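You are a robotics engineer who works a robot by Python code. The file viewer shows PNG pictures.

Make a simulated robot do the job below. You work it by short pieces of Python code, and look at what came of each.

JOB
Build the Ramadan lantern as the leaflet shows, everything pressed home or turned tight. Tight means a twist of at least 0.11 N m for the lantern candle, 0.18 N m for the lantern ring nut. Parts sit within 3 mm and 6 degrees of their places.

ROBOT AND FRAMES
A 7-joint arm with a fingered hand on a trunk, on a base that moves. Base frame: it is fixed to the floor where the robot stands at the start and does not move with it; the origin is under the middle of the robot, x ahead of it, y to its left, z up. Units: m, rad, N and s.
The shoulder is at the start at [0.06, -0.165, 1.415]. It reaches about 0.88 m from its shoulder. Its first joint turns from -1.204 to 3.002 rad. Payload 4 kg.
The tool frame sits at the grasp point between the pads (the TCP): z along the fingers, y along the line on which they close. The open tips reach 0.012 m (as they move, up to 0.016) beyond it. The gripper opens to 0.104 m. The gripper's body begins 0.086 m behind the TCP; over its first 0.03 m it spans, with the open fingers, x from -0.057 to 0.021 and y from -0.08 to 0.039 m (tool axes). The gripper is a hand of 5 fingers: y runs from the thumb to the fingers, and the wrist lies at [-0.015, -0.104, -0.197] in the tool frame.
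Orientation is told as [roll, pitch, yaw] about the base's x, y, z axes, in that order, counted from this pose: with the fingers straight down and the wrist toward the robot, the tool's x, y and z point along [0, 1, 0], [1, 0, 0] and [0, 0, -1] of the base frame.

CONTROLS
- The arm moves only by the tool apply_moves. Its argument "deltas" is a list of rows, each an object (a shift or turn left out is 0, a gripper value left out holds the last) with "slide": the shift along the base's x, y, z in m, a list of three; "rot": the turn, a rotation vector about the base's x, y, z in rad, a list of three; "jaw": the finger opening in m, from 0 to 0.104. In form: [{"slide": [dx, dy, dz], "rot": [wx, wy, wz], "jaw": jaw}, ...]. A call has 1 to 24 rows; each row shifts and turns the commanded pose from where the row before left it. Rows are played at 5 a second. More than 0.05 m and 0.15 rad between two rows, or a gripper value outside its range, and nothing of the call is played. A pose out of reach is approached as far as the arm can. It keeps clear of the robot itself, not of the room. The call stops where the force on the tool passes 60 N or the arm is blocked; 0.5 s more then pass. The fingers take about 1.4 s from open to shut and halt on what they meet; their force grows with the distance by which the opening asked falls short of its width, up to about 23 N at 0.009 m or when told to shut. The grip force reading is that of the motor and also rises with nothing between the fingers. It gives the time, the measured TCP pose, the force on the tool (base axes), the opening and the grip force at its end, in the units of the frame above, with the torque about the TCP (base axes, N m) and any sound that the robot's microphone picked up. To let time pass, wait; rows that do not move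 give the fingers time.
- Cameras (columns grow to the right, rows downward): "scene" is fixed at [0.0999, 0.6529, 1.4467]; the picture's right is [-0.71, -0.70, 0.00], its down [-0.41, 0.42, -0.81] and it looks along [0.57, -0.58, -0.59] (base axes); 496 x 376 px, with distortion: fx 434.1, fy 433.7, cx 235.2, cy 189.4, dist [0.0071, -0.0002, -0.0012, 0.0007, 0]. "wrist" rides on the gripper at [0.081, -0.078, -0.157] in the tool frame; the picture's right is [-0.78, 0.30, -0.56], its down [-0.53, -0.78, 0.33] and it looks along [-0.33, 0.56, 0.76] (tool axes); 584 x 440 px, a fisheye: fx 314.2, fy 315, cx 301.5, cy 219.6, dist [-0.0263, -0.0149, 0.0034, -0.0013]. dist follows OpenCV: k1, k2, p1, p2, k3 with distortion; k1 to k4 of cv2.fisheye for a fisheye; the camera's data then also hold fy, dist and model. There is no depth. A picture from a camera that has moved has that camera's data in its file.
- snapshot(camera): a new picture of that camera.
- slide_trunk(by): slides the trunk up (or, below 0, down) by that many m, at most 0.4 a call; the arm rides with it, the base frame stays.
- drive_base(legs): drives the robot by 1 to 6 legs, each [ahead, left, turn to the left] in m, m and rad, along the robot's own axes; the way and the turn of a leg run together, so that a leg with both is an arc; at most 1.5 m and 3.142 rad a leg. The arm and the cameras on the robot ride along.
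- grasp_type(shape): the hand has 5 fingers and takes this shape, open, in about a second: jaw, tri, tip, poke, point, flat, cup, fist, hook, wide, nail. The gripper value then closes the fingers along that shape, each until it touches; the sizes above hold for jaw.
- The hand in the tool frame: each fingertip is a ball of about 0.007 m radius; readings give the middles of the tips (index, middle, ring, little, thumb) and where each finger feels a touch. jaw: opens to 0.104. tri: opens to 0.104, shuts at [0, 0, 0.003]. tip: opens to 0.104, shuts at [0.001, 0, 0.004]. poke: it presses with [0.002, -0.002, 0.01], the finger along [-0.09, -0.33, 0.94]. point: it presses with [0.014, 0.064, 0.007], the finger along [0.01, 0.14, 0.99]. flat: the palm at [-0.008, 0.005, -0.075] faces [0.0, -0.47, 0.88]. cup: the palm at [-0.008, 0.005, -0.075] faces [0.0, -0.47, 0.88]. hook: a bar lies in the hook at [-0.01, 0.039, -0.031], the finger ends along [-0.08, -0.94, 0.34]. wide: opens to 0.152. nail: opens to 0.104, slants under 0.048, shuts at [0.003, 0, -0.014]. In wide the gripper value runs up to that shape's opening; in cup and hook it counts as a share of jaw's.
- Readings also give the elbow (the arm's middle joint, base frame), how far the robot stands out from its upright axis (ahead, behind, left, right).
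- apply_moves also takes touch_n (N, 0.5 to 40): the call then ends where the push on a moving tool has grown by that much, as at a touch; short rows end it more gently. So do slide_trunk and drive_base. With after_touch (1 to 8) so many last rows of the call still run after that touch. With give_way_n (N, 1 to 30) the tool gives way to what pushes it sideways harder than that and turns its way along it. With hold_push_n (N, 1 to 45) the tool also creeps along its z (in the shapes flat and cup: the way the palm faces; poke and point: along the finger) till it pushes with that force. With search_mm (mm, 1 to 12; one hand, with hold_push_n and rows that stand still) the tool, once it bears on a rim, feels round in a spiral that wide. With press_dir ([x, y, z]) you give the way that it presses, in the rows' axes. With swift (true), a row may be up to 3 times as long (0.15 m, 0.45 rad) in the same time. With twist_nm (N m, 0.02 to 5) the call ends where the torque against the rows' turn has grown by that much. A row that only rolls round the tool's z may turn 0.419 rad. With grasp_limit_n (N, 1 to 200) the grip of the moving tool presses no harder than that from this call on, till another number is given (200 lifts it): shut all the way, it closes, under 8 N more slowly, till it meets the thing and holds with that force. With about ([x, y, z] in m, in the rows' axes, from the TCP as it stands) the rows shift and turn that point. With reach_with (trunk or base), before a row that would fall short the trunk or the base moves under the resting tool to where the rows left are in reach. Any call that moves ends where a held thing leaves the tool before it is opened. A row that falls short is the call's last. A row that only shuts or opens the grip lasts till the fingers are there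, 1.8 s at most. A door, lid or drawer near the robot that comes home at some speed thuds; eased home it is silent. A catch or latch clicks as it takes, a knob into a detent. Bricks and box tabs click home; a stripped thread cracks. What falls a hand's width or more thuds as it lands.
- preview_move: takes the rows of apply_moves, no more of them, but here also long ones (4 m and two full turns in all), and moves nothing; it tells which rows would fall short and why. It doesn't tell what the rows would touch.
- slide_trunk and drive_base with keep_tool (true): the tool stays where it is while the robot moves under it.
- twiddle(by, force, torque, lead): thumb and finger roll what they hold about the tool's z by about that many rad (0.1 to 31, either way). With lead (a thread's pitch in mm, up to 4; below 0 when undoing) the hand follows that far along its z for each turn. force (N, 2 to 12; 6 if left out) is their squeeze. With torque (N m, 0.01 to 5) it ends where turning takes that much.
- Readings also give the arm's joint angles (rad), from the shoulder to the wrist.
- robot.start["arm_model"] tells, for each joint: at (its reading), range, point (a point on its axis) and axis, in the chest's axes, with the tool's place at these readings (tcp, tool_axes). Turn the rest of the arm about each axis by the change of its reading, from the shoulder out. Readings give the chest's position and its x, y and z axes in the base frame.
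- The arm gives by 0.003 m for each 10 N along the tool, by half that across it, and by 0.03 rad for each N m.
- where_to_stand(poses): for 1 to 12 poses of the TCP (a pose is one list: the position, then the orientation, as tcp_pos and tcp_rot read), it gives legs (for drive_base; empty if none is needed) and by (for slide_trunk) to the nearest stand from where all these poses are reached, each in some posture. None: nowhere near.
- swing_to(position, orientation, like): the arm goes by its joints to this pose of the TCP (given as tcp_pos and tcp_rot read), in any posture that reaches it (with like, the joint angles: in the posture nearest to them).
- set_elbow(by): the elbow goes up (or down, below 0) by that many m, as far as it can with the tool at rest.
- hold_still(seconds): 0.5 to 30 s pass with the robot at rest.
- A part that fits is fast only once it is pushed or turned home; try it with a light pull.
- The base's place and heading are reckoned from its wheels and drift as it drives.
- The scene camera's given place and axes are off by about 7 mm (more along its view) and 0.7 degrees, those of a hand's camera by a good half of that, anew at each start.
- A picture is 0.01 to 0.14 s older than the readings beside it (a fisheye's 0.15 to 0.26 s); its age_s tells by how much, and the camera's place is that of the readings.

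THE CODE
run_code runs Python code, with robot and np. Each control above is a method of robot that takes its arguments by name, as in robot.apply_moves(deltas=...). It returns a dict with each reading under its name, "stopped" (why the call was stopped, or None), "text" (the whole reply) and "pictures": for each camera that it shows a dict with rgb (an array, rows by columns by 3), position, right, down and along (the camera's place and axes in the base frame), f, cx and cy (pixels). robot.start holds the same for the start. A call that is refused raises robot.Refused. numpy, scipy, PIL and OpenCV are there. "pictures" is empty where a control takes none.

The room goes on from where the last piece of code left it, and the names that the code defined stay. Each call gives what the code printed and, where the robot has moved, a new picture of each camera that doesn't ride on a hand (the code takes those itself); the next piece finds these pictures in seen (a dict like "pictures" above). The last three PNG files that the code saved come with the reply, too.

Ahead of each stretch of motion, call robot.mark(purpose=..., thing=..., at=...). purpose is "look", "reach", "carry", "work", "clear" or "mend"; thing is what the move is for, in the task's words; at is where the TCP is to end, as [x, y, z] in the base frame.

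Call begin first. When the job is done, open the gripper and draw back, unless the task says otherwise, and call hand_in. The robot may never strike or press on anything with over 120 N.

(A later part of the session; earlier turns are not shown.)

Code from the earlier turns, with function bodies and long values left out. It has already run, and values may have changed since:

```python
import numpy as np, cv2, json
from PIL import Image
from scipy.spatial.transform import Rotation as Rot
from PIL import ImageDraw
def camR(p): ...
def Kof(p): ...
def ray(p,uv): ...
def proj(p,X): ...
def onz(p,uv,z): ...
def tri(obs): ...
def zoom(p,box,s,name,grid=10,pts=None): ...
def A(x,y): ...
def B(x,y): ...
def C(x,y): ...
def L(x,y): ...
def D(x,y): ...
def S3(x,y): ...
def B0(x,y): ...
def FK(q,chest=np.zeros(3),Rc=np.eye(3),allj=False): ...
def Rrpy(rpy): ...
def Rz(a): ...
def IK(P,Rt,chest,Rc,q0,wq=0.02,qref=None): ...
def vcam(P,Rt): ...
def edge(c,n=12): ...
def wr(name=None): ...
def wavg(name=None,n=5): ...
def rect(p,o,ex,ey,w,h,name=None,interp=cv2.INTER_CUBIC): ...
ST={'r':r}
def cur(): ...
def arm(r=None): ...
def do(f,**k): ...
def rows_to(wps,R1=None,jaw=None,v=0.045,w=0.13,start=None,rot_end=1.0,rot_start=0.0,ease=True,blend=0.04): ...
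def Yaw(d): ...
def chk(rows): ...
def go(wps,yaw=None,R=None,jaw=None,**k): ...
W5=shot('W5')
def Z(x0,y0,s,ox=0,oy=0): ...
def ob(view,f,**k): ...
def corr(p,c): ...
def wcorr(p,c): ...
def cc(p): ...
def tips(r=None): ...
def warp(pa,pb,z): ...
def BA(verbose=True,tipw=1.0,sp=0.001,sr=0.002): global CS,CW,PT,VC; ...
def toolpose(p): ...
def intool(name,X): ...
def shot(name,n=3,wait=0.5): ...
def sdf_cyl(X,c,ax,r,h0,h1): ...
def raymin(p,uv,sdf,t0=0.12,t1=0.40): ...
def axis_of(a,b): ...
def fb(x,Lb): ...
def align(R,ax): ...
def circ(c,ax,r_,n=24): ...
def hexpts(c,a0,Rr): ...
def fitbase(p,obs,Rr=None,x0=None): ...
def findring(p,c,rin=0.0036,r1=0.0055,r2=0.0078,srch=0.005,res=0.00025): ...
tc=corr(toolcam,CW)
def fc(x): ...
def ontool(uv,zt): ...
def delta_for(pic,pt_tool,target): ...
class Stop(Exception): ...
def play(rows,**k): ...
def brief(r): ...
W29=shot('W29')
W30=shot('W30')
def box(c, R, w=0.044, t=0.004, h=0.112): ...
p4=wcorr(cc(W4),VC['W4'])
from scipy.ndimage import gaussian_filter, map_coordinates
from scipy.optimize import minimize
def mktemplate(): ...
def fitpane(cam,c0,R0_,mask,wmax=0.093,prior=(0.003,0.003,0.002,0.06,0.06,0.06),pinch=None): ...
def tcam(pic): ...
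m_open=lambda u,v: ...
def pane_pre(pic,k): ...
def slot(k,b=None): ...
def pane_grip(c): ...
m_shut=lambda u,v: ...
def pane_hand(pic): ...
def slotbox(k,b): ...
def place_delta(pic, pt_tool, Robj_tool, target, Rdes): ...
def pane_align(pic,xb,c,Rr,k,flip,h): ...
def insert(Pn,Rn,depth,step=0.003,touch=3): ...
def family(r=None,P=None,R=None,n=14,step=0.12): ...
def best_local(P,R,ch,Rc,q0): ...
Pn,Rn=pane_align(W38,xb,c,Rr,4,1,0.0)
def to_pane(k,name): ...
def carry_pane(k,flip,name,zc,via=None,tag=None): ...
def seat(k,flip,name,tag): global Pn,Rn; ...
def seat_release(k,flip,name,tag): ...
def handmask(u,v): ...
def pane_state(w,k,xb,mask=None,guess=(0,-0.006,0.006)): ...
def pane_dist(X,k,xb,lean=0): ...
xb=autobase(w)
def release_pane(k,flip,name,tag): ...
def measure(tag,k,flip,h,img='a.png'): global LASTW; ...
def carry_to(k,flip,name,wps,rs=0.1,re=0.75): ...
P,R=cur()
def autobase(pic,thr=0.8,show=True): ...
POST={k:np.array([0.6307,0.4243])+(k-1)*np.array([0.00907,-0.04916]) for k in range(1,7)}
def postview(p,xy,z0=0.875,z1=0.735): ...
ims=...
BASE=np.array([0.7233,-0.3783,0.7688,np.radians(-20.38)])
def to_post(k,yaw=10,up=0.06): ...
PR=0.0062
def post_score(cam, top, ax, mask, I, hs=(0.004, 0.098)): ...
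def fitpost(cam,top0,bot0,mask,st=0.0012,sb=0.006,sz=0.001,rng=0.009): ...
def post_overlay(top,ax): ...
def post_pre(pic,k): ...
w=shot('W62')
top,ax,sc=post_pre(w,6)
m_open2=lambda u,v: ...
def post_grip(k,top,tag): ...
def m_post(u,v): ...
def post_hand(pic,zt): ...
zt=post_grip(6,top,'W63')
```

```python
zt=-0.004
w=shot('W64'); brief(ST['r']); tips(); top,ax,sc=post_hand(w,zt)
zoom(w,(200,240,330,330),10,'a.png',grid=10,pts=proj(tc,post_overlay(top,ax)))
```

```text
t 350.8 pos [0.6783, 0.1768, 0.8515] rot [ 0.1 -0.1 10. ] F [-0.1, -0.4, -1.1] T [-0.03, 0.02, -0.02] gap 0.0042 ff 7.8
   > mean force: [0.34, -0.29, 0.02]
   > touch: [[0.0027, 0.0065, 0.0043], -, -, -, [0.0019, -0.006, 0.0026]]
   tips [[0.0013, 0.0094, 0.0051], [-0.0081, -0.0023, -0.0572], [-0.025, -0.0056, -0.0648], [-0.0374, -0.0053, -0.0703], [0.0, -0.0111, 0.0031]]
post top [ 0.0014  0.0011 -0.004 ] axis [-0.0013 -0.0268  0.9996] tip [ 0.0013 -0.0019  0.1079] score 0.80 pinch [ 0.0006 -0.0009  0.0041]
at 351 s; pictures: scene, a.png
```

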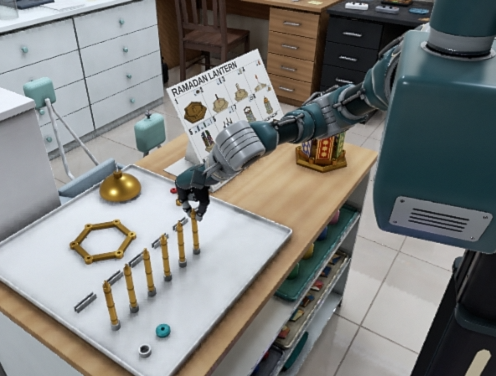

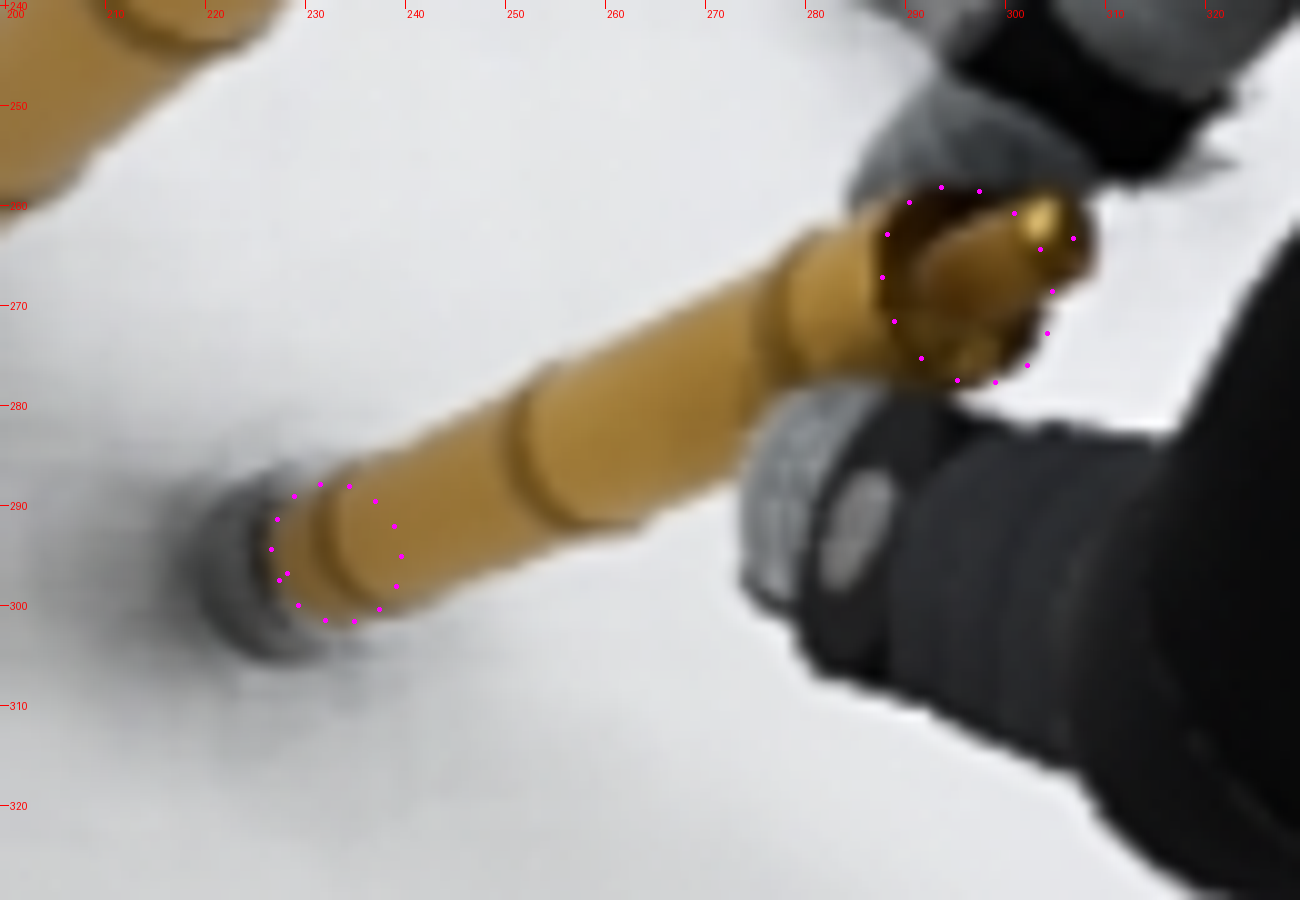

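```python
def sock(i,b=None):
    b=BASE if b is None else b; a=b[3]-i*np.pi/3; n=np.array([np.cos(a),np.sin(a),0]); return b[:3]+0.066*n,n,np.degrees(a)
AXT=axis_of(0,-0.03)
def carry_post(i,yw,wps,out=0.015,rs=0.15,re=0.75):
    s,n,a=sock(i); robot.mark(purpose='carry',thing='post',at=[s[0],s[1],0.865])
    Rg=align(Yaw(yw),AXT); e=s+n*out+[0,0,0.012]-Rg@(np.array([0.001,0.0005,-0.004])+AXT*0.112)
    rows=rows_to(wps(e)+[e],Rg,None,rot_start=rs,rot_end=re,blend=0.025)
    ok,t=chk(rows+[{'slide':(-n*out+[0,0,-0.01]).tolist()},{'slide':[0,0,-0.022]}])
    if not ok: raise RuntimeError(t)
    play(rows); arm()
def post_measure(tag,i,h,img='a.png'):
    global xb,top,ax,Pn,Rn,LASTW
    w=LASTW=shot(tag); tips(); xb=autobase(w); top,ax,sc=post_hand(w,zt)
    s,n,a=sock(i,xb); Pp,Rq=toolpose(w); P,R=cur()
    Rn=align(R,ax); Pn=P+R@(Rq.T@(s+[0,0,h]-Pp))-Rn@(top+ax*0.112)
    print('move',Pn-P,'turn',np.degrees(Rot.from_matrix(Rn@R.T).as_rotvec()).round(1),'tip off',Pp+Rq@(top+ax*0.112)-s)
    zoom(w,(170,210,330,350),8.5,img,grid=10,pts=np.vstack([proj(tc,post_overlay(top,ax)),proj(cc(w),circ(s,[0,0,1],0.009,10))]))
P,R=cur()
carry_post(0,-20.4,lambda e:[[P[0],P[1],0.91],[0.76,-0.05,0.975],[0.79,-0.28,0.998],[e[0],e[1],0.998]])
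post_measure('W65',0,0.004)
```

```text
t 354.8 pos [0.7969, -0.4083, 0.8876] rot [  0.1  -1.8 -20.2] F [-0.6, 0.4, 0.0] T [0.01, 0.05, 0.02] gap 0.0037 ff 8.3
   > touch: [[0.0018, 0.0061, 0.0043], -, -, -, [0.0018, -0.0057, 0.0033]]
   q [0.592, 1.901, -1.358, 1.592, 1.075, -0.311, 1.11] elb [0.4401, -0.364, 1.2875] chest [0.2294, 0.0739, 1.2106]
   tips [[0.0013, 0.0094, 0.0051], [-0.0081, -0.0023, -0.0572], [-0.0248, -0.0042, -0.066], [-0.0372, -0.0049, -0.0695], [0.0, -0.0111, 0.0031]]
base [ 0.7225 -0.3794  0.7703] -20.5 scores [0.53, 0.95, 0.98, 0.32, 0.92, 0.85] maxres 0.37
post top [ 0.0023  0.0005 -0.004 ] axis [-0.01   -0.0256  0.9996] tip [ 0.0012 -0.0024  0.108 ] score 0.61 pinch [ 0.0006 -0.0009  0.0041]
move [-0.0137  0.0053 -0.0068] turn [ 0.6  0.2 -0. ] tip off [ 0.014  -0.0065  0.0108]
at 355 s; pictures: scene, a.png
```

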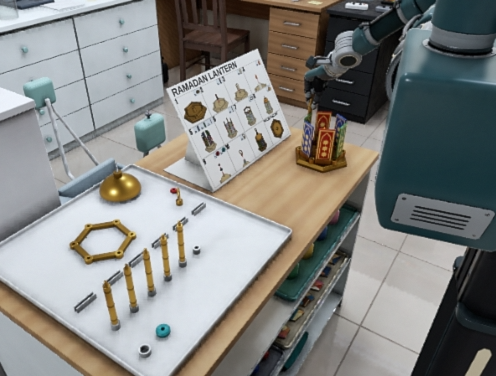

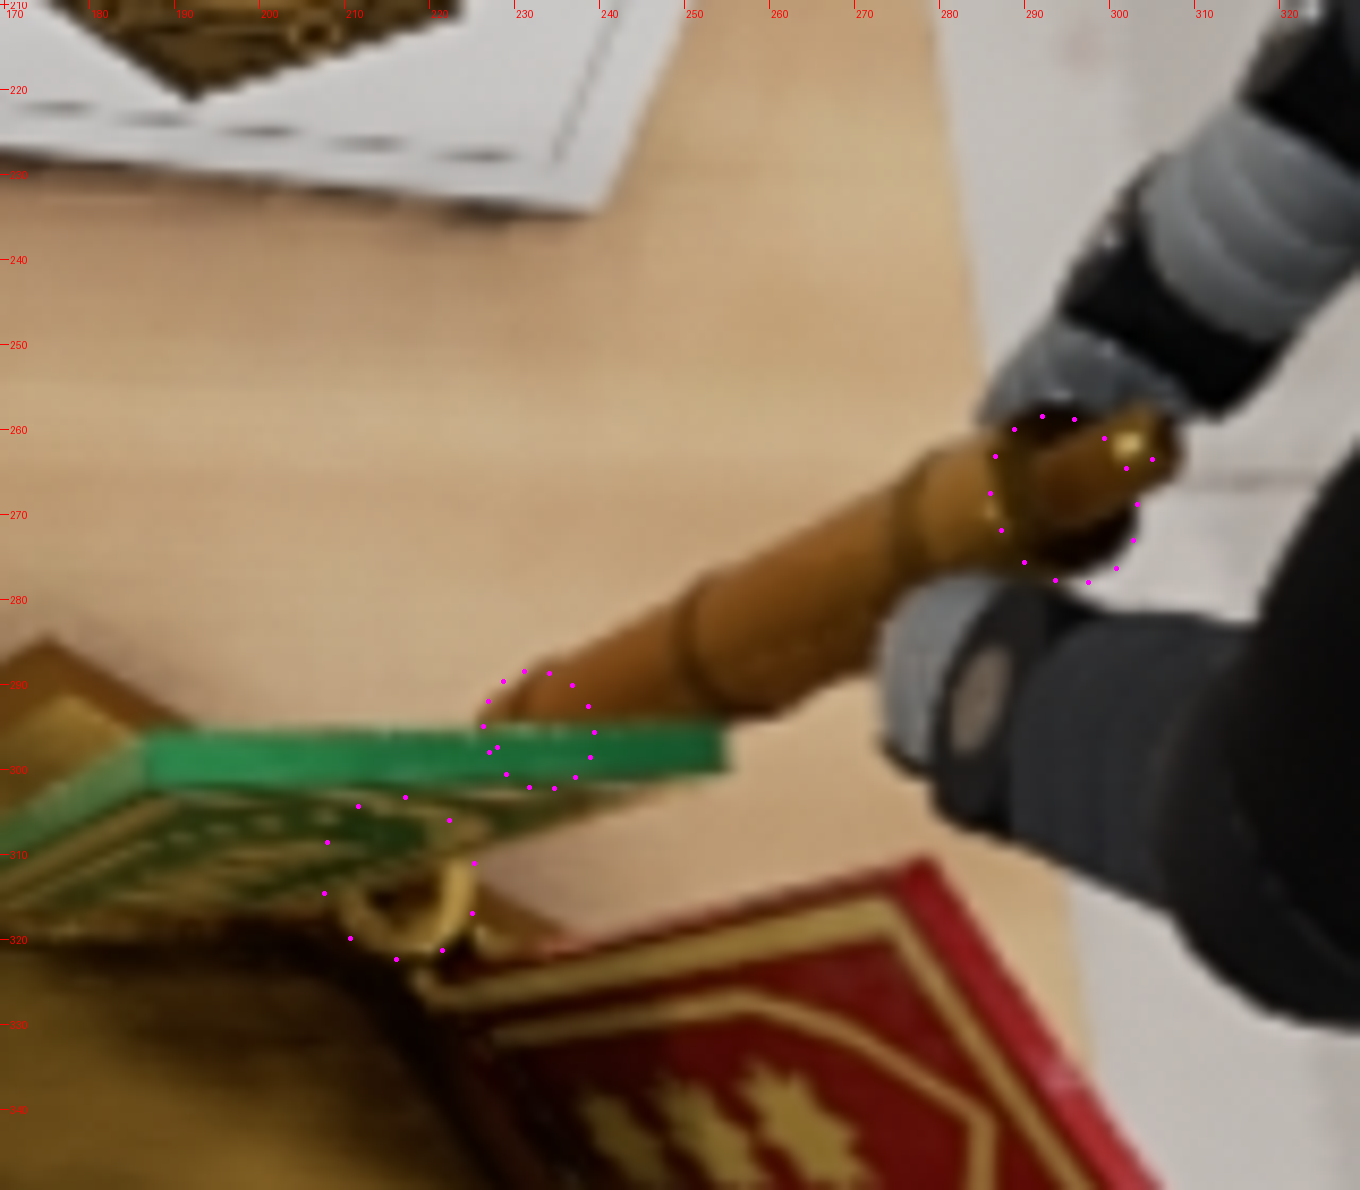

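```python
go([Pn],R=Rn,v=0.008,w=0.05)
post_measure('W66',0,0.0)
```

```text
t 357.1 pos [0.7836, -0.4024, 0.8814] rot [  0.3  -1.2 -20.2] F [-0.1, 0.4, 0.5] T [0.02, 0.01, 0.01] gap 0.0037 ff 8.1
   > touch: [[0.0019, 0.0064, 0.0042], -, -, -, [0.002, -0.0056, 0.0031]]
   tips [[0.0013, 0.0094, 0.0051], [-0.0081, -0.0023, -0.0572], [-0.0248, -0.0042, -0.066], [-0.0372, -0.0049, -0.0695], [0.0, -0.0111, 0.0031]]
base [ 0.7231 -0.3794  0.7694] -20.53 scores [0.37, 0.97, 0.95, 0.43, 0.94, 0.69] maxres 0.13
post top [ 0.0024  0.0018 -0.0041] axis [-0.0058 -0.0577  0.9983] tip [ 0.0018 -0.0047  0.1078] score 0.55 pinch [ 0.0006 -0.0009  0.0041]
move [-0.0007 -0.0006 -0.005 ] turn [-0.7 -1.9 -0. ] tip off [-0.0028  0.0019  0.005 ]
at 358 s; pictures: scene, a.png
```

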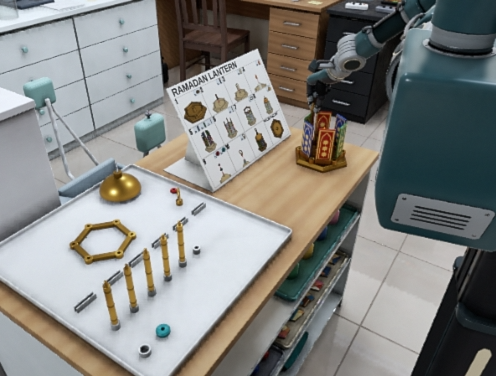

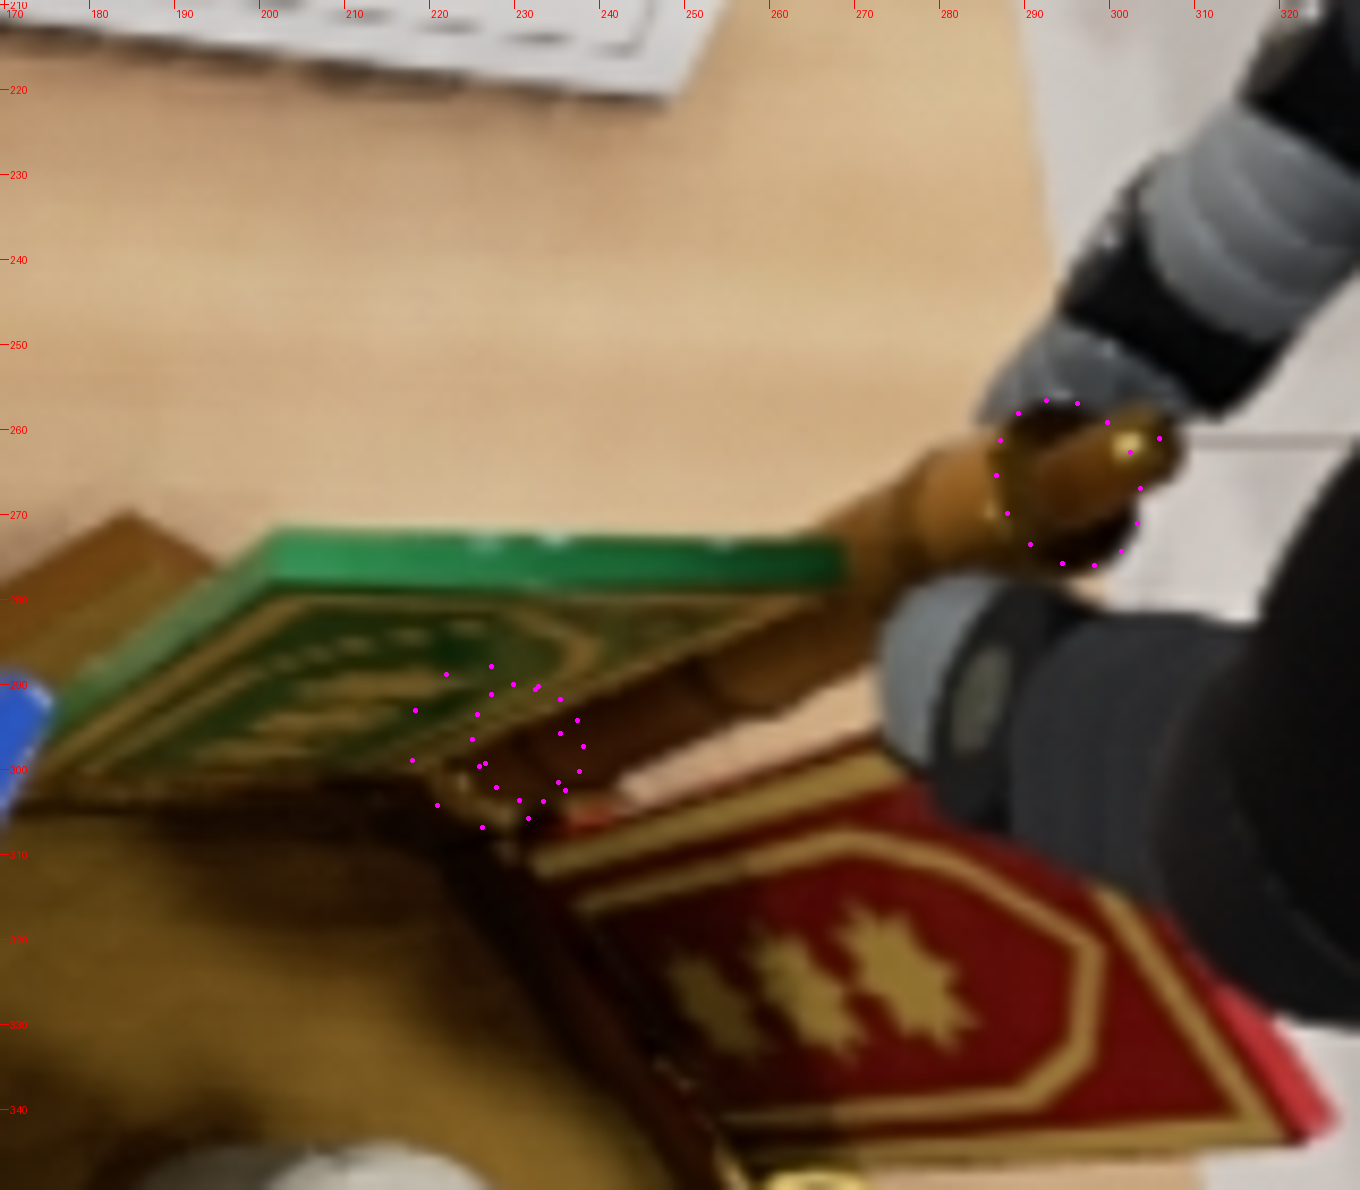

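```python
def post_target(w,i,h,top,ax,turn=False):
    s,n,a=sock(i,xb); Pp,Rq=toolpose(w); P,R=cur()
    Rn=align(R,ax) if turn else R; Pn=P+R@(Rq.T@(s+[0,0,h]-Pp))-Rn@(top+ax*0.112)
    print('move',Pn-P); return Pn,Rn
top=np.array([0.0022,0.001,-0.004]); ax=np.array([0.0012,-0.0025,0.108])-top; ax/=np.linalg.norm(ax)
Pn,Rn=post_target(LASTW,0,0.0,top,ax)
robot.mark(purpose='work',thing='post',at=[Pn[0],Pn[1],Pn[2]-0.012])
r=insert(Pn,Rn,0.015,touch=3.5); tips()
w=shot('W67'); xb=autobase(w); post_target(w,0,-0.012,top,ax)
zoom(w,(170,210,330,350),8.5,'a.png',grid=10,pts=proj(tc,post_overlay(top,ax)))
```

```text
move [ 0.0009 -0.0006 -0.0049]
t 359.4 pos [0.7866, -0.4022, 0.875] rot [  0.3  -1.2 -20.2] F [0.1, 0.2, -1.1] T [0.05, 0.0, 0.0] gap 0.0037 ff 8.1
   > touch: [[0.0023, 0.0062, 0.0038], -, -, -, [0.0022, -0.0053, 0.0029]]
   > stopped in row 7: the force on the tool changed by as much as was asked; the commanded pose now lies on the row's line, as far along as the tool got
   depth below rim: 0.0016
   tips [[0.0013, 0.0094, 0.0051], [-0.0081, -0.0023, -0.0572], [-0.0248, -0.0042, -0.066], [-0.0372, -0.0049, -0.0695], [0.0, -0.0111, 0.0031]]
base [ 0.7231 -0.3799  0.7692] -20.22 scores [0.39, 0.97, 0.96, 0.31, 0.9, 0.72] maxres 0.15
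move [-0.0018  0.0001 -0.0096]
at 360 s; pictures: scene, a.png
```

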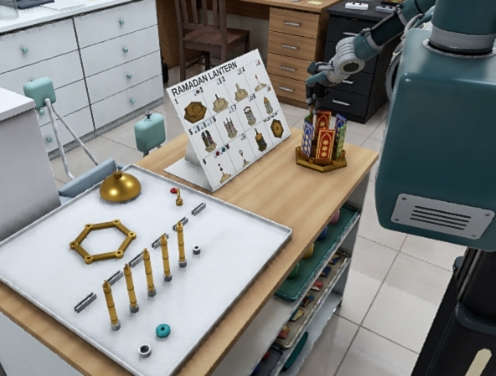

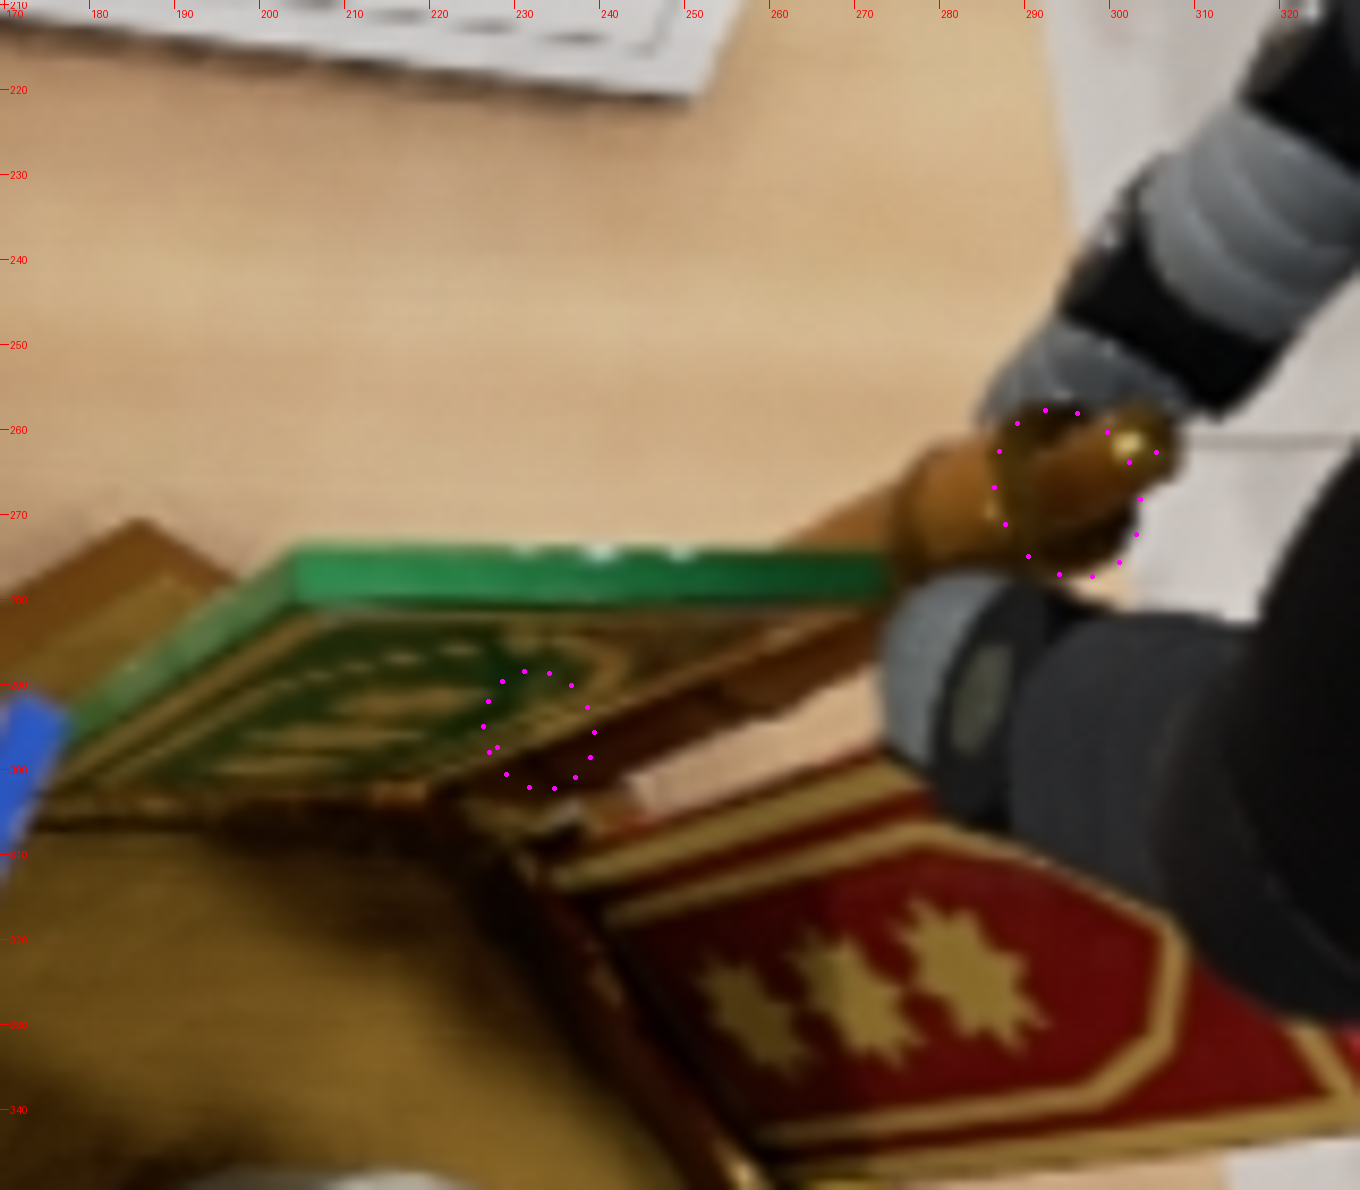

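```python
rows=[{'slide':[-0.0016,0.0002,0.0003]},{'slide':[0,0,-0.001]}]+[{'slide':[0,0,-0.002]}]*7
r=do(robot.apply_moves,deltas=rows,touch_n=5); tips()
w=shot('W68'); xb=autobase(w); post_target(w,0,-0.012,top,ax)
zoom(w,(170,210,330,350),8.5,'a.png',grid=10,pts=proj(tc,post_overlay(top,ax)))
```

```text
t 362.5 pos [0.7834, -0.4045, 0.8634] rot [  0.3  -1.3 -20.2] F [-0.3, -2.7, 0.6] T [0.02, -0.02, -0.01] gap 0.0033 ff 8.3
   > touch: [[0.0013, 0.0059, 0.0044], -, -, -, [0.0019, -0.0065, 0.0047]]
   > heard: snap
   > stopped in row 9: the force on the tool changed by as much as was asked; the commanded pose now lies on the row's line, as far along as the tool got
   tips [[0.0008, 0.0098, 0.0039], [-0.0081, -0.0023, -0.0572], [-0.0248, -0.0042, -0.066], [-0.0372, -0.0049, -0.0695], [-0.0006, -0.0114, 0.0042]]
base [ 0.7233 -0.3769  0.7692] -20.4 scores [0.3, 0.97, 0.95, 0.13, 0.94, 0.64] maxres 0.25
move [0.0006 0.0014 0.0013]
at 363 s; pictures: scene, a.png
```

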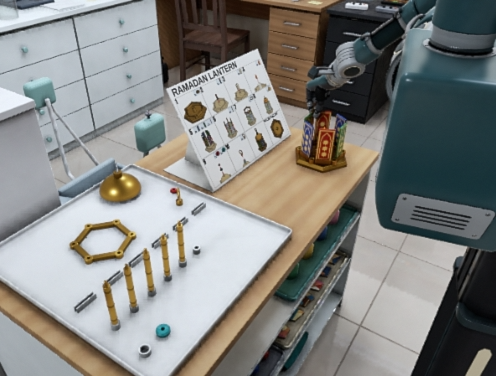

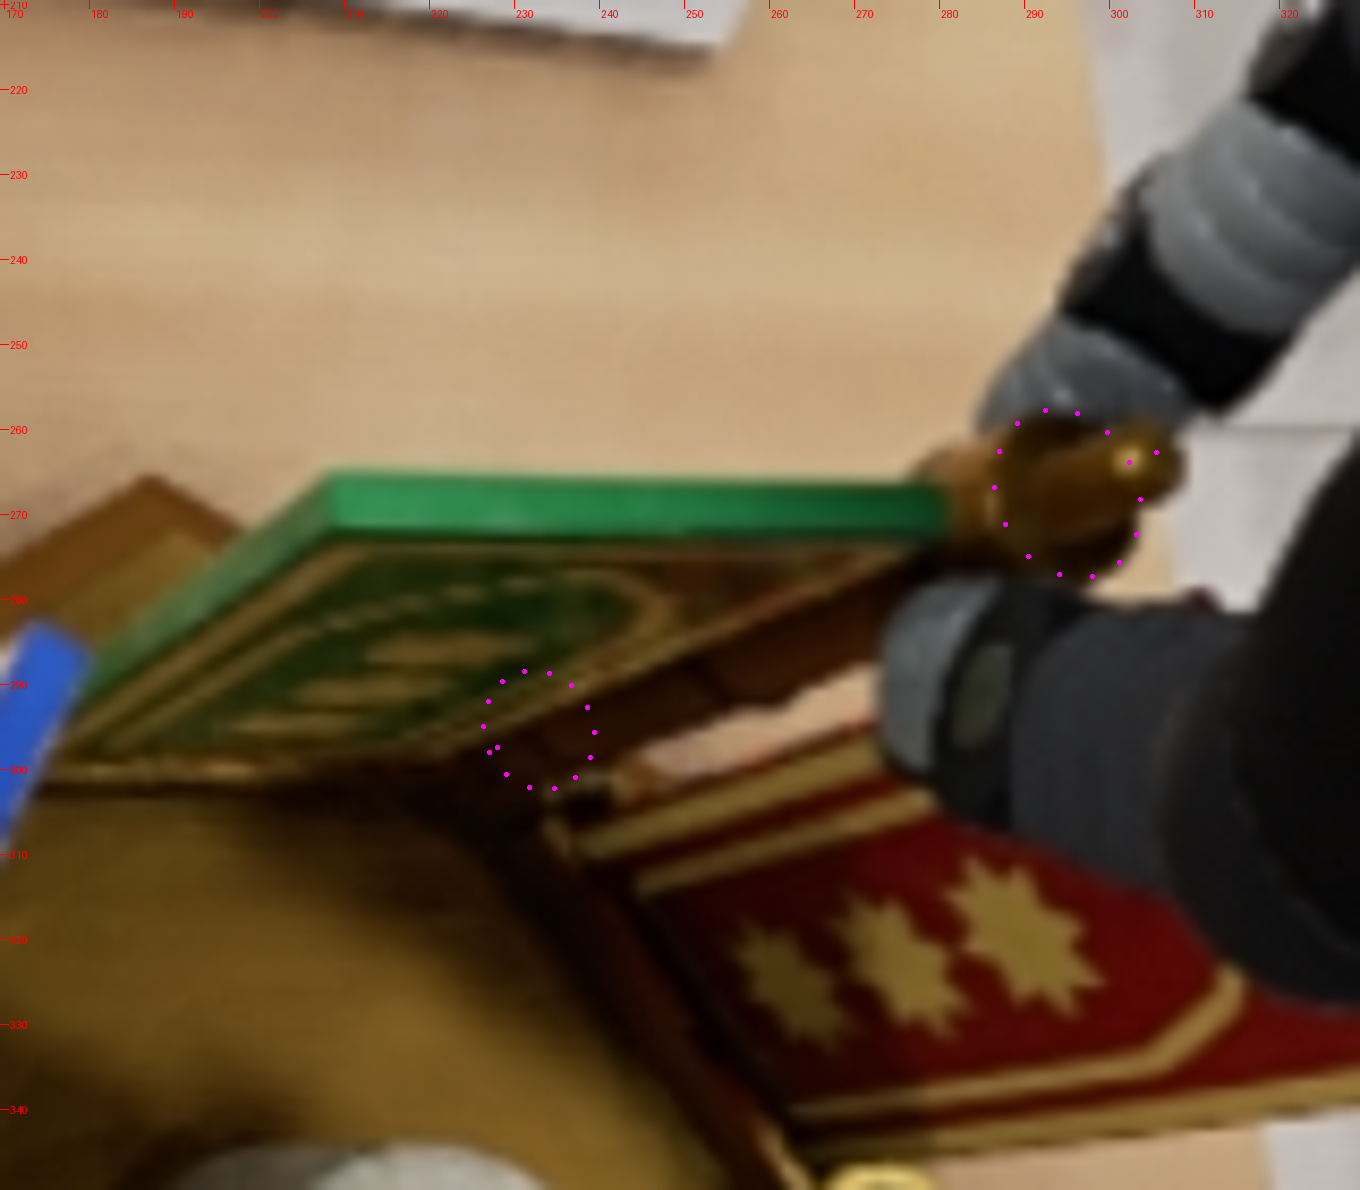

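```python
def pull_release(name,jaw=0.028,dz=0.0018):
    r=do(robot.apply_moves,deltas=[{'slide':[0,0,dz]},{},{},{}])
    fz=r['mean force'][2]
    if fz>-1.0:
        r=do(robot.apply_moves,deltas=[{'slide':[0,0,0.0012]},{},{},{}]); fz=r['mean force'][2]
    assert fz<-1.0,'not fast'
    robot.mark(purpose='clear',thing=name,at=(cur()[0]+[0,0,0.06]).tolist())
    r=do(robot.apply_moves,deltas=[{'slide':[0,0,-0.001],'jaw':jaw},{},{}],grasp_limit_n=200)
def post_grip(k,top,tag):
    P,R=cur(); d=R@(top-[0.0003,-0.0003,-0.004])
    go([P+d*[1,1,0.35],P+d],v=0.014,jaw=0.025,blend=0.005)
    w=shot(tag)
    t2,ax,sc=fitpost(tcam(w),np.array([0.0005,-0.0003,-0.004]),np.array([0.0005,-0.0003,0.096]),m_open2,st=0.002,sb=0.002,sz=0.0008,rng=0.002)
    print('at grip: top',t2,'axis',ax,'score %.2f'%sc); assert sc>0.7
    d=cur()[1]@np.array([t2[0]-0.0002,t2[1]+0.0003,0])
    if np.linalg.norm(d)<0.0006: d*=0
    assert np.linalg.norm(d)<0.004
    r=do(robot.apply_moves,deltas=[{'slide':d.tolist()},{'jaw':0.0},{},{}],grasp_limit_n=8); tips()
    t=np.array(r['fingertips']); assert r['finger_force']>4 and t[0,1]-t[4,1]>0.018
    return t2[2]
pull_release('post')
to_post(5)
w=shot('W69'); top,ax,sc=post_pre(w,5); assert sc>0.7
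zt=post_grip(5,top,'W70')
P,R=cur()
carry_post(1,-80.4,lambda e:[[P[0],P[1],0.91],[0.76,-0.03,0.975],[0.755,-0.26,1.005],[e[0],e[1],1.005]],out=0.02)
post_measure('W71',1,0.004)
```

```text
t 363.9 pos [0.7841, -0.4035, 0.8642] rot [  0.2  -1.1 -20.2] F [0.9, -3.8, -2.7] T [0.04, 0.0, -0.02] gap 0.0033 ff 7.9
   > mean force: [0.13, -3.68, -1.81]
   > touch: [[0.002, 0.006, 0.0035], -, -, -, [0.0014, -0.0062, 0.005]]
t 365.7 pos [0.784, -0.4029, 0.8648] rot [  0.3  -1.3 -20.3] F [-0.1, 0.0, -0.9] T [0.03, 0.0, -0.01] gap 0.0294 ff 0.2
   > mean force: [-0.09, -0.29, 0.06]
t 369.6 pos [0.6668, 0.2267, 0.883] rot [ 0.2 -0.1  9.7] F [0.2, 0.1, -0.1] T [0.01, 0.03, -0.01] gap 0.0326 ff 0.1
   q [0.887, 0.606, -1.279, 2.157, 0.374, -1.775, 1.534] elb [0.6295, -0.1175, 1.0327] chest [0.229, 0.0778, 1.2104]
post top in tool [0.0002 0.0021 0.0252] axis [ 0.004  -0.0062  1.    ] score 0.97 world [0.6674 0.2264 0.8577] [0.667  0.2277]
t 371.4 pos [0.6688, 0.2289, 0.8529] rot [ 0.2 -0.2  9.8] F [-0.7, 0.1, 0.3] T [-0.03, 0.02, -0.01] gap 0.0241 ff 0.0
at grip: top [-0.0016 -0.0009 -0.0041] axis [ 0.0052 -0.0069  1.    ] score 1.02
t 373.9 pos [0.6685, 0.2259, 0.8553] rot [ 0.2 -0.2  9.8] F [0.6, -0.4, 0.7] T [0.04, -0.02, 0.01] gap 0.0071 ff 5.5
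   > mean force: [-0.07, 0.06, 0.23]
   > touch: [[0.0017, 0.0069, 0.0037], -, -, -, [0.0022, -0.0065, 0.0028]]
   tips [[0.0015, 0.0113, 0.0036], [-0.0081, -0.0027, -0.0559], [-0.025, -0.0063, -0.0617], [-0.0354, -0.0056, -0.0682], [-0.0001, -0.012, 0.0038]]
t 379.2 pos [0.7349, -0.4619, 0.8867] rot [  0.1  -1.6 -80.3] F [0.3, 0.7, 0.0] T [-0.06, -0.01, -0.01] gap 0.0088 ff 7.8
   > touch: [[0.0023, 0.0054, 0.0041], -, -, -, [0.0023, -0.0061, 0.0033]]
   q [0.775, 1.852, -1.428, 1.627, 0.984, -1.079, 1.988] elb [0.4378, -0.369, 1.2691] chest [0.2291, 0.0739, 1.2122]
   tips [[0.0015, 0.0113, 0.0036], [-0.0078, -0.0027, -0.0583], [-0.0262, -0.0053, -0.0645], [-0.037, -0.0053, -0.0695], [0.0015, -0.0107, 0.0025]]
base [ 0.7233 -0.3794  0.7695] -20.1 scores [0.4, 0.79, 0.96, 0.46, 3.4028234663852886e+38, 0.93] maxres 4.64
post top [ 0.0028  0.0004 -0.004 ] axis [-0.0123 -0.0122  0.9999] tip [ 0.0014 -0.001   0.108 ] score 0.69 pinch [0.0015 0.0003 0.003 ]
move [-0.0044  0.0193 -0.0046] turn [ 1.  -0.5  0. ] tip off [ 0.0035 -0.0212  0.0086]
at 380 s; pictures: scene, a.png
```

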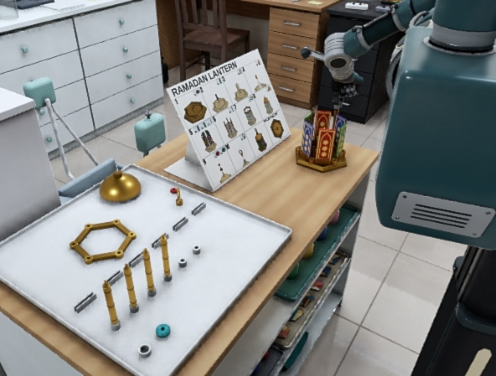

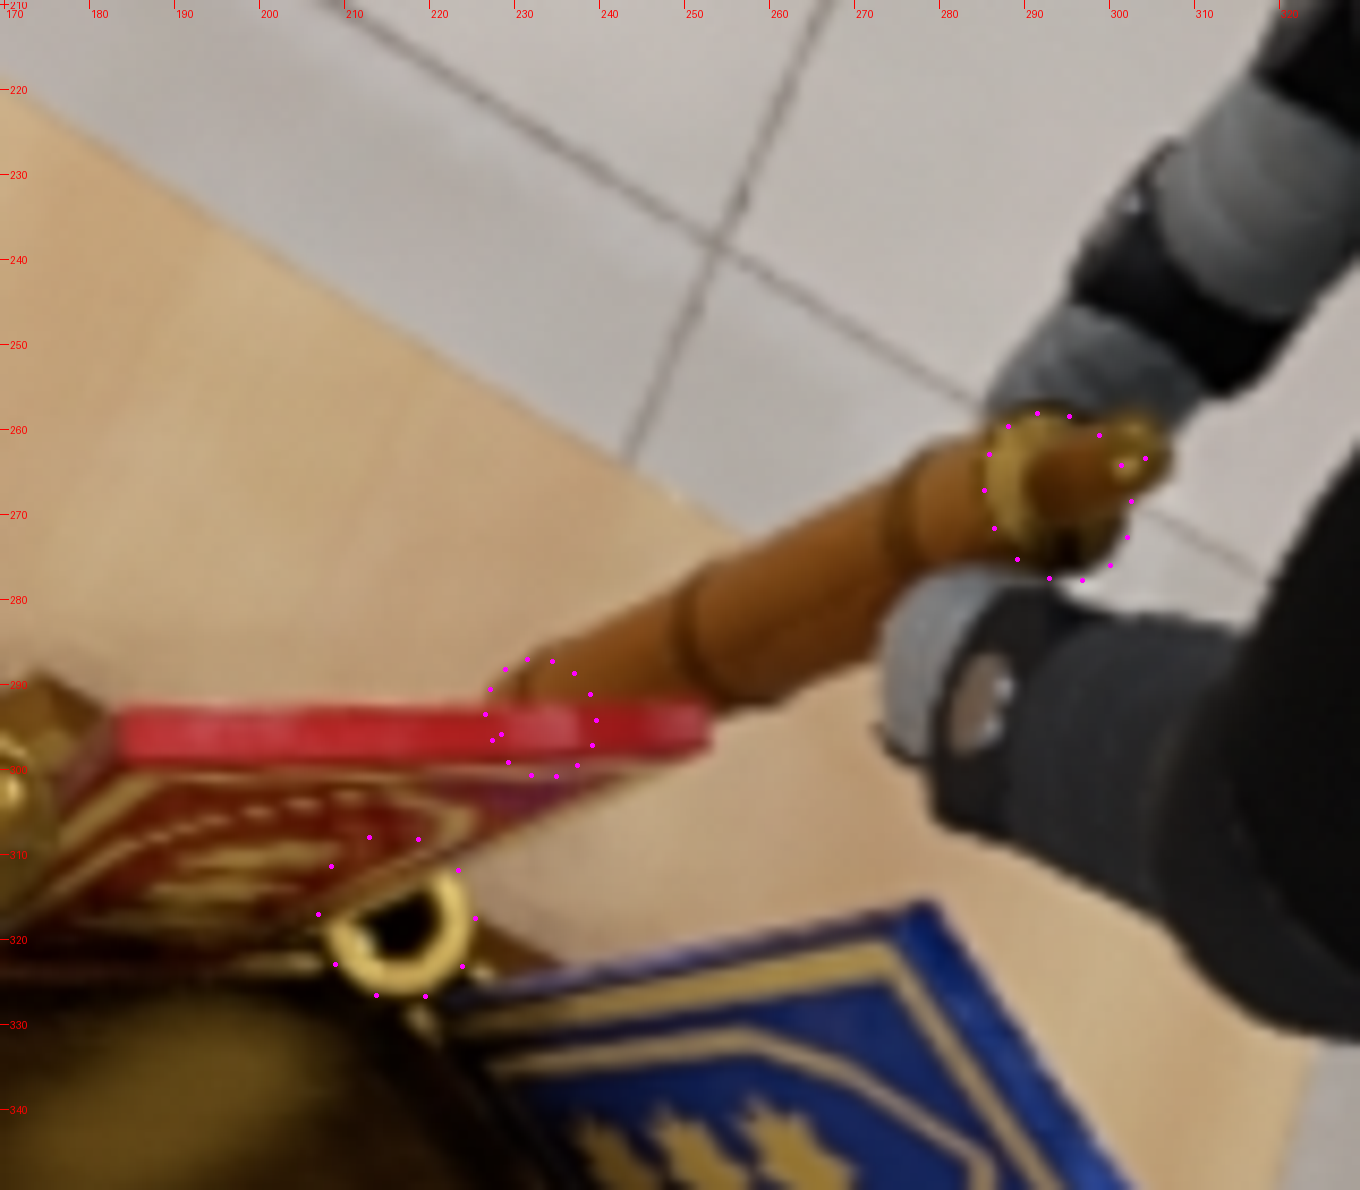

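```python
_findring=findring
def findring(p,c,**k):
    uv=proj(p,c)
    if not(8<uv[0]<576 and 8<uv[1]<432): return c,0.0
    X,s_=_findring(p,c,**k); return X,(s_ if s_<=1.0 else 0.0)
xb=autobase(LASTW)
def post_in(i,tag,img='a.png'):
    global xb,Pn,Rn,LASTW
    Pn,Rn=post_target(LASTW,i,0.004,top,ax,turn=True)
    go([Pn],R=Rn,v=0.008,w=0.05)
    w=LASTW=shot(tag); xb=autobase(w); Pn,Rn=post_target(w,i,0.0,top,ax)
    zoom(w,(170,210,330,350),8.5,img,grid=10,pts=np.vstack([proj(tc,post_overlay(top,ax)),proj(cc(w),circ(sock(i,xb)[0],[0,0,1],0.009,10))]))
top=top+[0,0.0004,0]; ax=np.array([0.0014,-0.0009,0.108])-top; ax/=np.linalg.norm(ax)
post_in(1,'W72')
```

```text
base [ 0.7234 -0.3795  0.7689] -20.24 scores [0.4, 0.79, 0.96, 0.0, 0.0, 0.93] maxres 0.13
move [-0.0045  0.0195 -0.0052]
t 381.0 pos [0.7324, -0.443, 0.8819] rot [  0.6  -0.7 -80.2] F [0.2, 0.5, 0.2] T [-0.02, 0.03, 0.01] gap 0.0087 ff 7.3
   > touch: [[0.0023, 0.0055, 0.0042], -, -, -, [0.0021, -0.0061, 0.0031]]
base [ 0.7234 -0.3787  0.7688] -20.29 scores [0.57, 0.56, 0.93, 0.78, 0.49, 0.93] maxres 0.08
move [-0.0004 -0.0007 -0.0053]
at 382 s; pictures: scene, a.png
```

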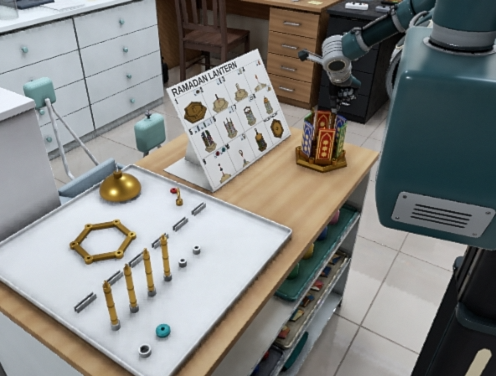

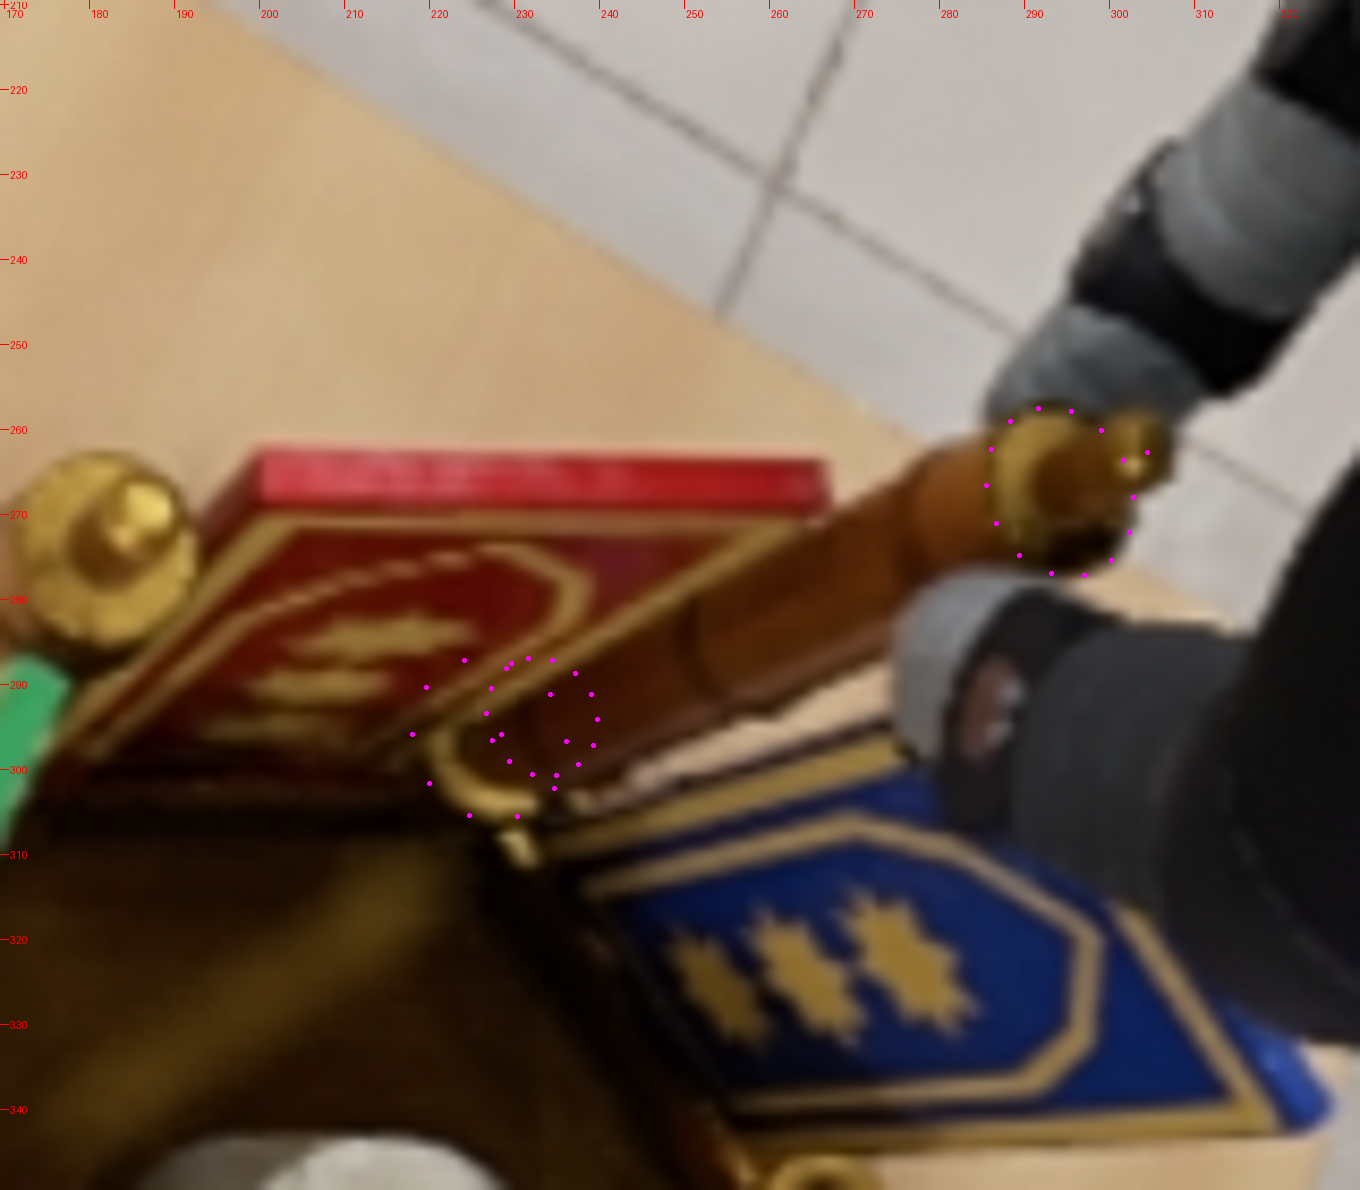

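```python
import inspect
print(cur(),Pn,Rn,top,ax,zt,xb)
print(POST)
```

```text
(array([ 0.7322, -0.4431,  0.8821]), array([[ 0.9854,  0.17  ,  0.0129],
       [ 0.1701, -0.9854, -0.01  ],
       [ 0.011 ,  0.012 , -0.9999]])) [ 0.7318 -0.4438  0.8768] [[ 0.9854  0.17    0.0129]
 [ 0.1701 -0.9854 -0.01  ]
 [ 0.011   0.012  -0.9999]] [ 0.0028  0.0008 -0.004 ] [-0.0126 -0.0151  0.9998] -0.004095355261042611 [ 0.7234 -0.3787  0.7688 -0.3541]
{1: array([0.6307, 0.4243]), 2: array([0.6398, 0.3751]), 3: array([0.6488, 0.326 ]), 4: array([0.6579, 0.2768]), 5: array([0.667 , 0.2277]), 6: array([0.6761, 0.1785])}
at 382 s; pictures: none, as the robot has not moved
```

```python
robot.mark(purpose='work',thing='post',at=(Pn+[0,0,-0.013]).tolist())
r=insert(Pn,Rn,0.015,touch=5)
print(r['text'][:600])
```

```text
t 384.1 pos [0.7314, -0.4437, 0.864] rot [  0.6  -0.7 -80.2] F [-1.9, 0.6, 1.9] T [0.01, 0.0, 0.01] gap 0.0093 ff 8.1
   > touch: [[0.0017, 0.0063, 0.004], -, -, -, [0.0004, -0.0059, 0.0035]]
   > heard: snap
   > stopped in row 9: the force on the tool changed by as much as was asked; the commanded pose now lies on the row's line, as far along as the tool got
   depth below rim: 0.0128
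time: 384.1
tcp_pos: [0.7314, -0.4437, 0.864]
tcp_rot: [0.011, -0.012, -1.4]
contact_force: [-1.9, 0.6, 1.9]
torque: [0.01, 0.0, 0.01]
finger_gap: 0.0093
finger_force: 8.1
shape: tip
fingertips: [[0.0012, 0.0096, 0.0043], [-0.0078, -0.0027, -0.0583], [-0.0262, -0.0053, -0.0645], [-0.037, -0.0053, -0.0695], [0.0005, -0.0112, 0.0034]]
touch: [[0.0017, 0.0063, 0.004], -, -, -, [0.0004, -0.0059, 0.0035]]
joint angles: [0.757, 1.822, -1.454, 1.653, 0.958, -1.059, 2.065]
elbow: [0.4457, -0.3663, 1.2633]
joints allow a turn about the tool's z of: [2.094, -3.142]
trunk travel left (down, up): [-0.708,
at 384 s; pictures: scene
```

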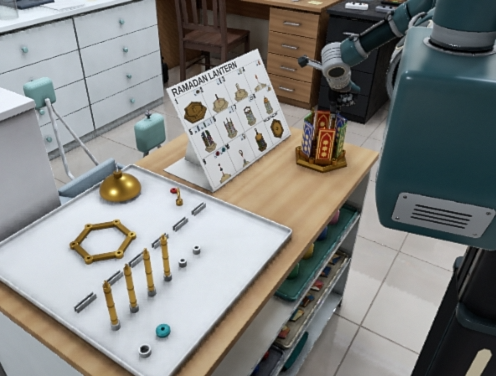

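```python
pull_release('post')
to_post(4)
w=shot('P4a'); top,ax,sc=post_pre(w,4)
zoom(w,(150,180,350,380),5,'a.png',grid=20,pts=proj(tc,post_overlay(top,ax)))
```

```text
t 385.0 pos [0.7315, -0.4447, 0.8653] rot [  0.6  -0.7 -80.3] F [-2.5, -0.7, -2.1] T [0.01, -0.01, -0.02] gap 0.0087 ff 7.3
   > mean force: [-2.26, -0.62, -1.73]
   > touch: [[0.0021, 0.0059, 0.0049], -, -, -, [0.001, -0.0052, 0.0031]]
t 386.1 pos [0.7331, -0.4439, 0.8634] rot [  0.6  -0.7 -80.2] F [0.5, -0.2, -0.9] T [0.01, 0.0, 0.02] gap 0.024 ff 0.1
   > mean force: [-0.55, -0.16, -0.09]
t 390.6 pos [0.6581, 0.2758, 0.8867] rot [-0.2 -0.1  9.7] F [-0.3, -0.2, 0.4] T [0.01, -0.03, 0.02] gap 0.0317 ff 0.1
   q [0.976, 0.456, -1.363, 2.042, 0.401, -1.808, 1.6] elb [0.6405, -0.0607, 1.0391] chest [0.2299, 0.0784, 1.213]
post top in tool [0.0004 0.0013 0.0282] axis [ 0.0087 -0.0063  0.9999] score 0.96 world [0.6579 0.2759 0.8576] [0.6579 0.2768]
at 391 s; pictures: scene, a.png
```

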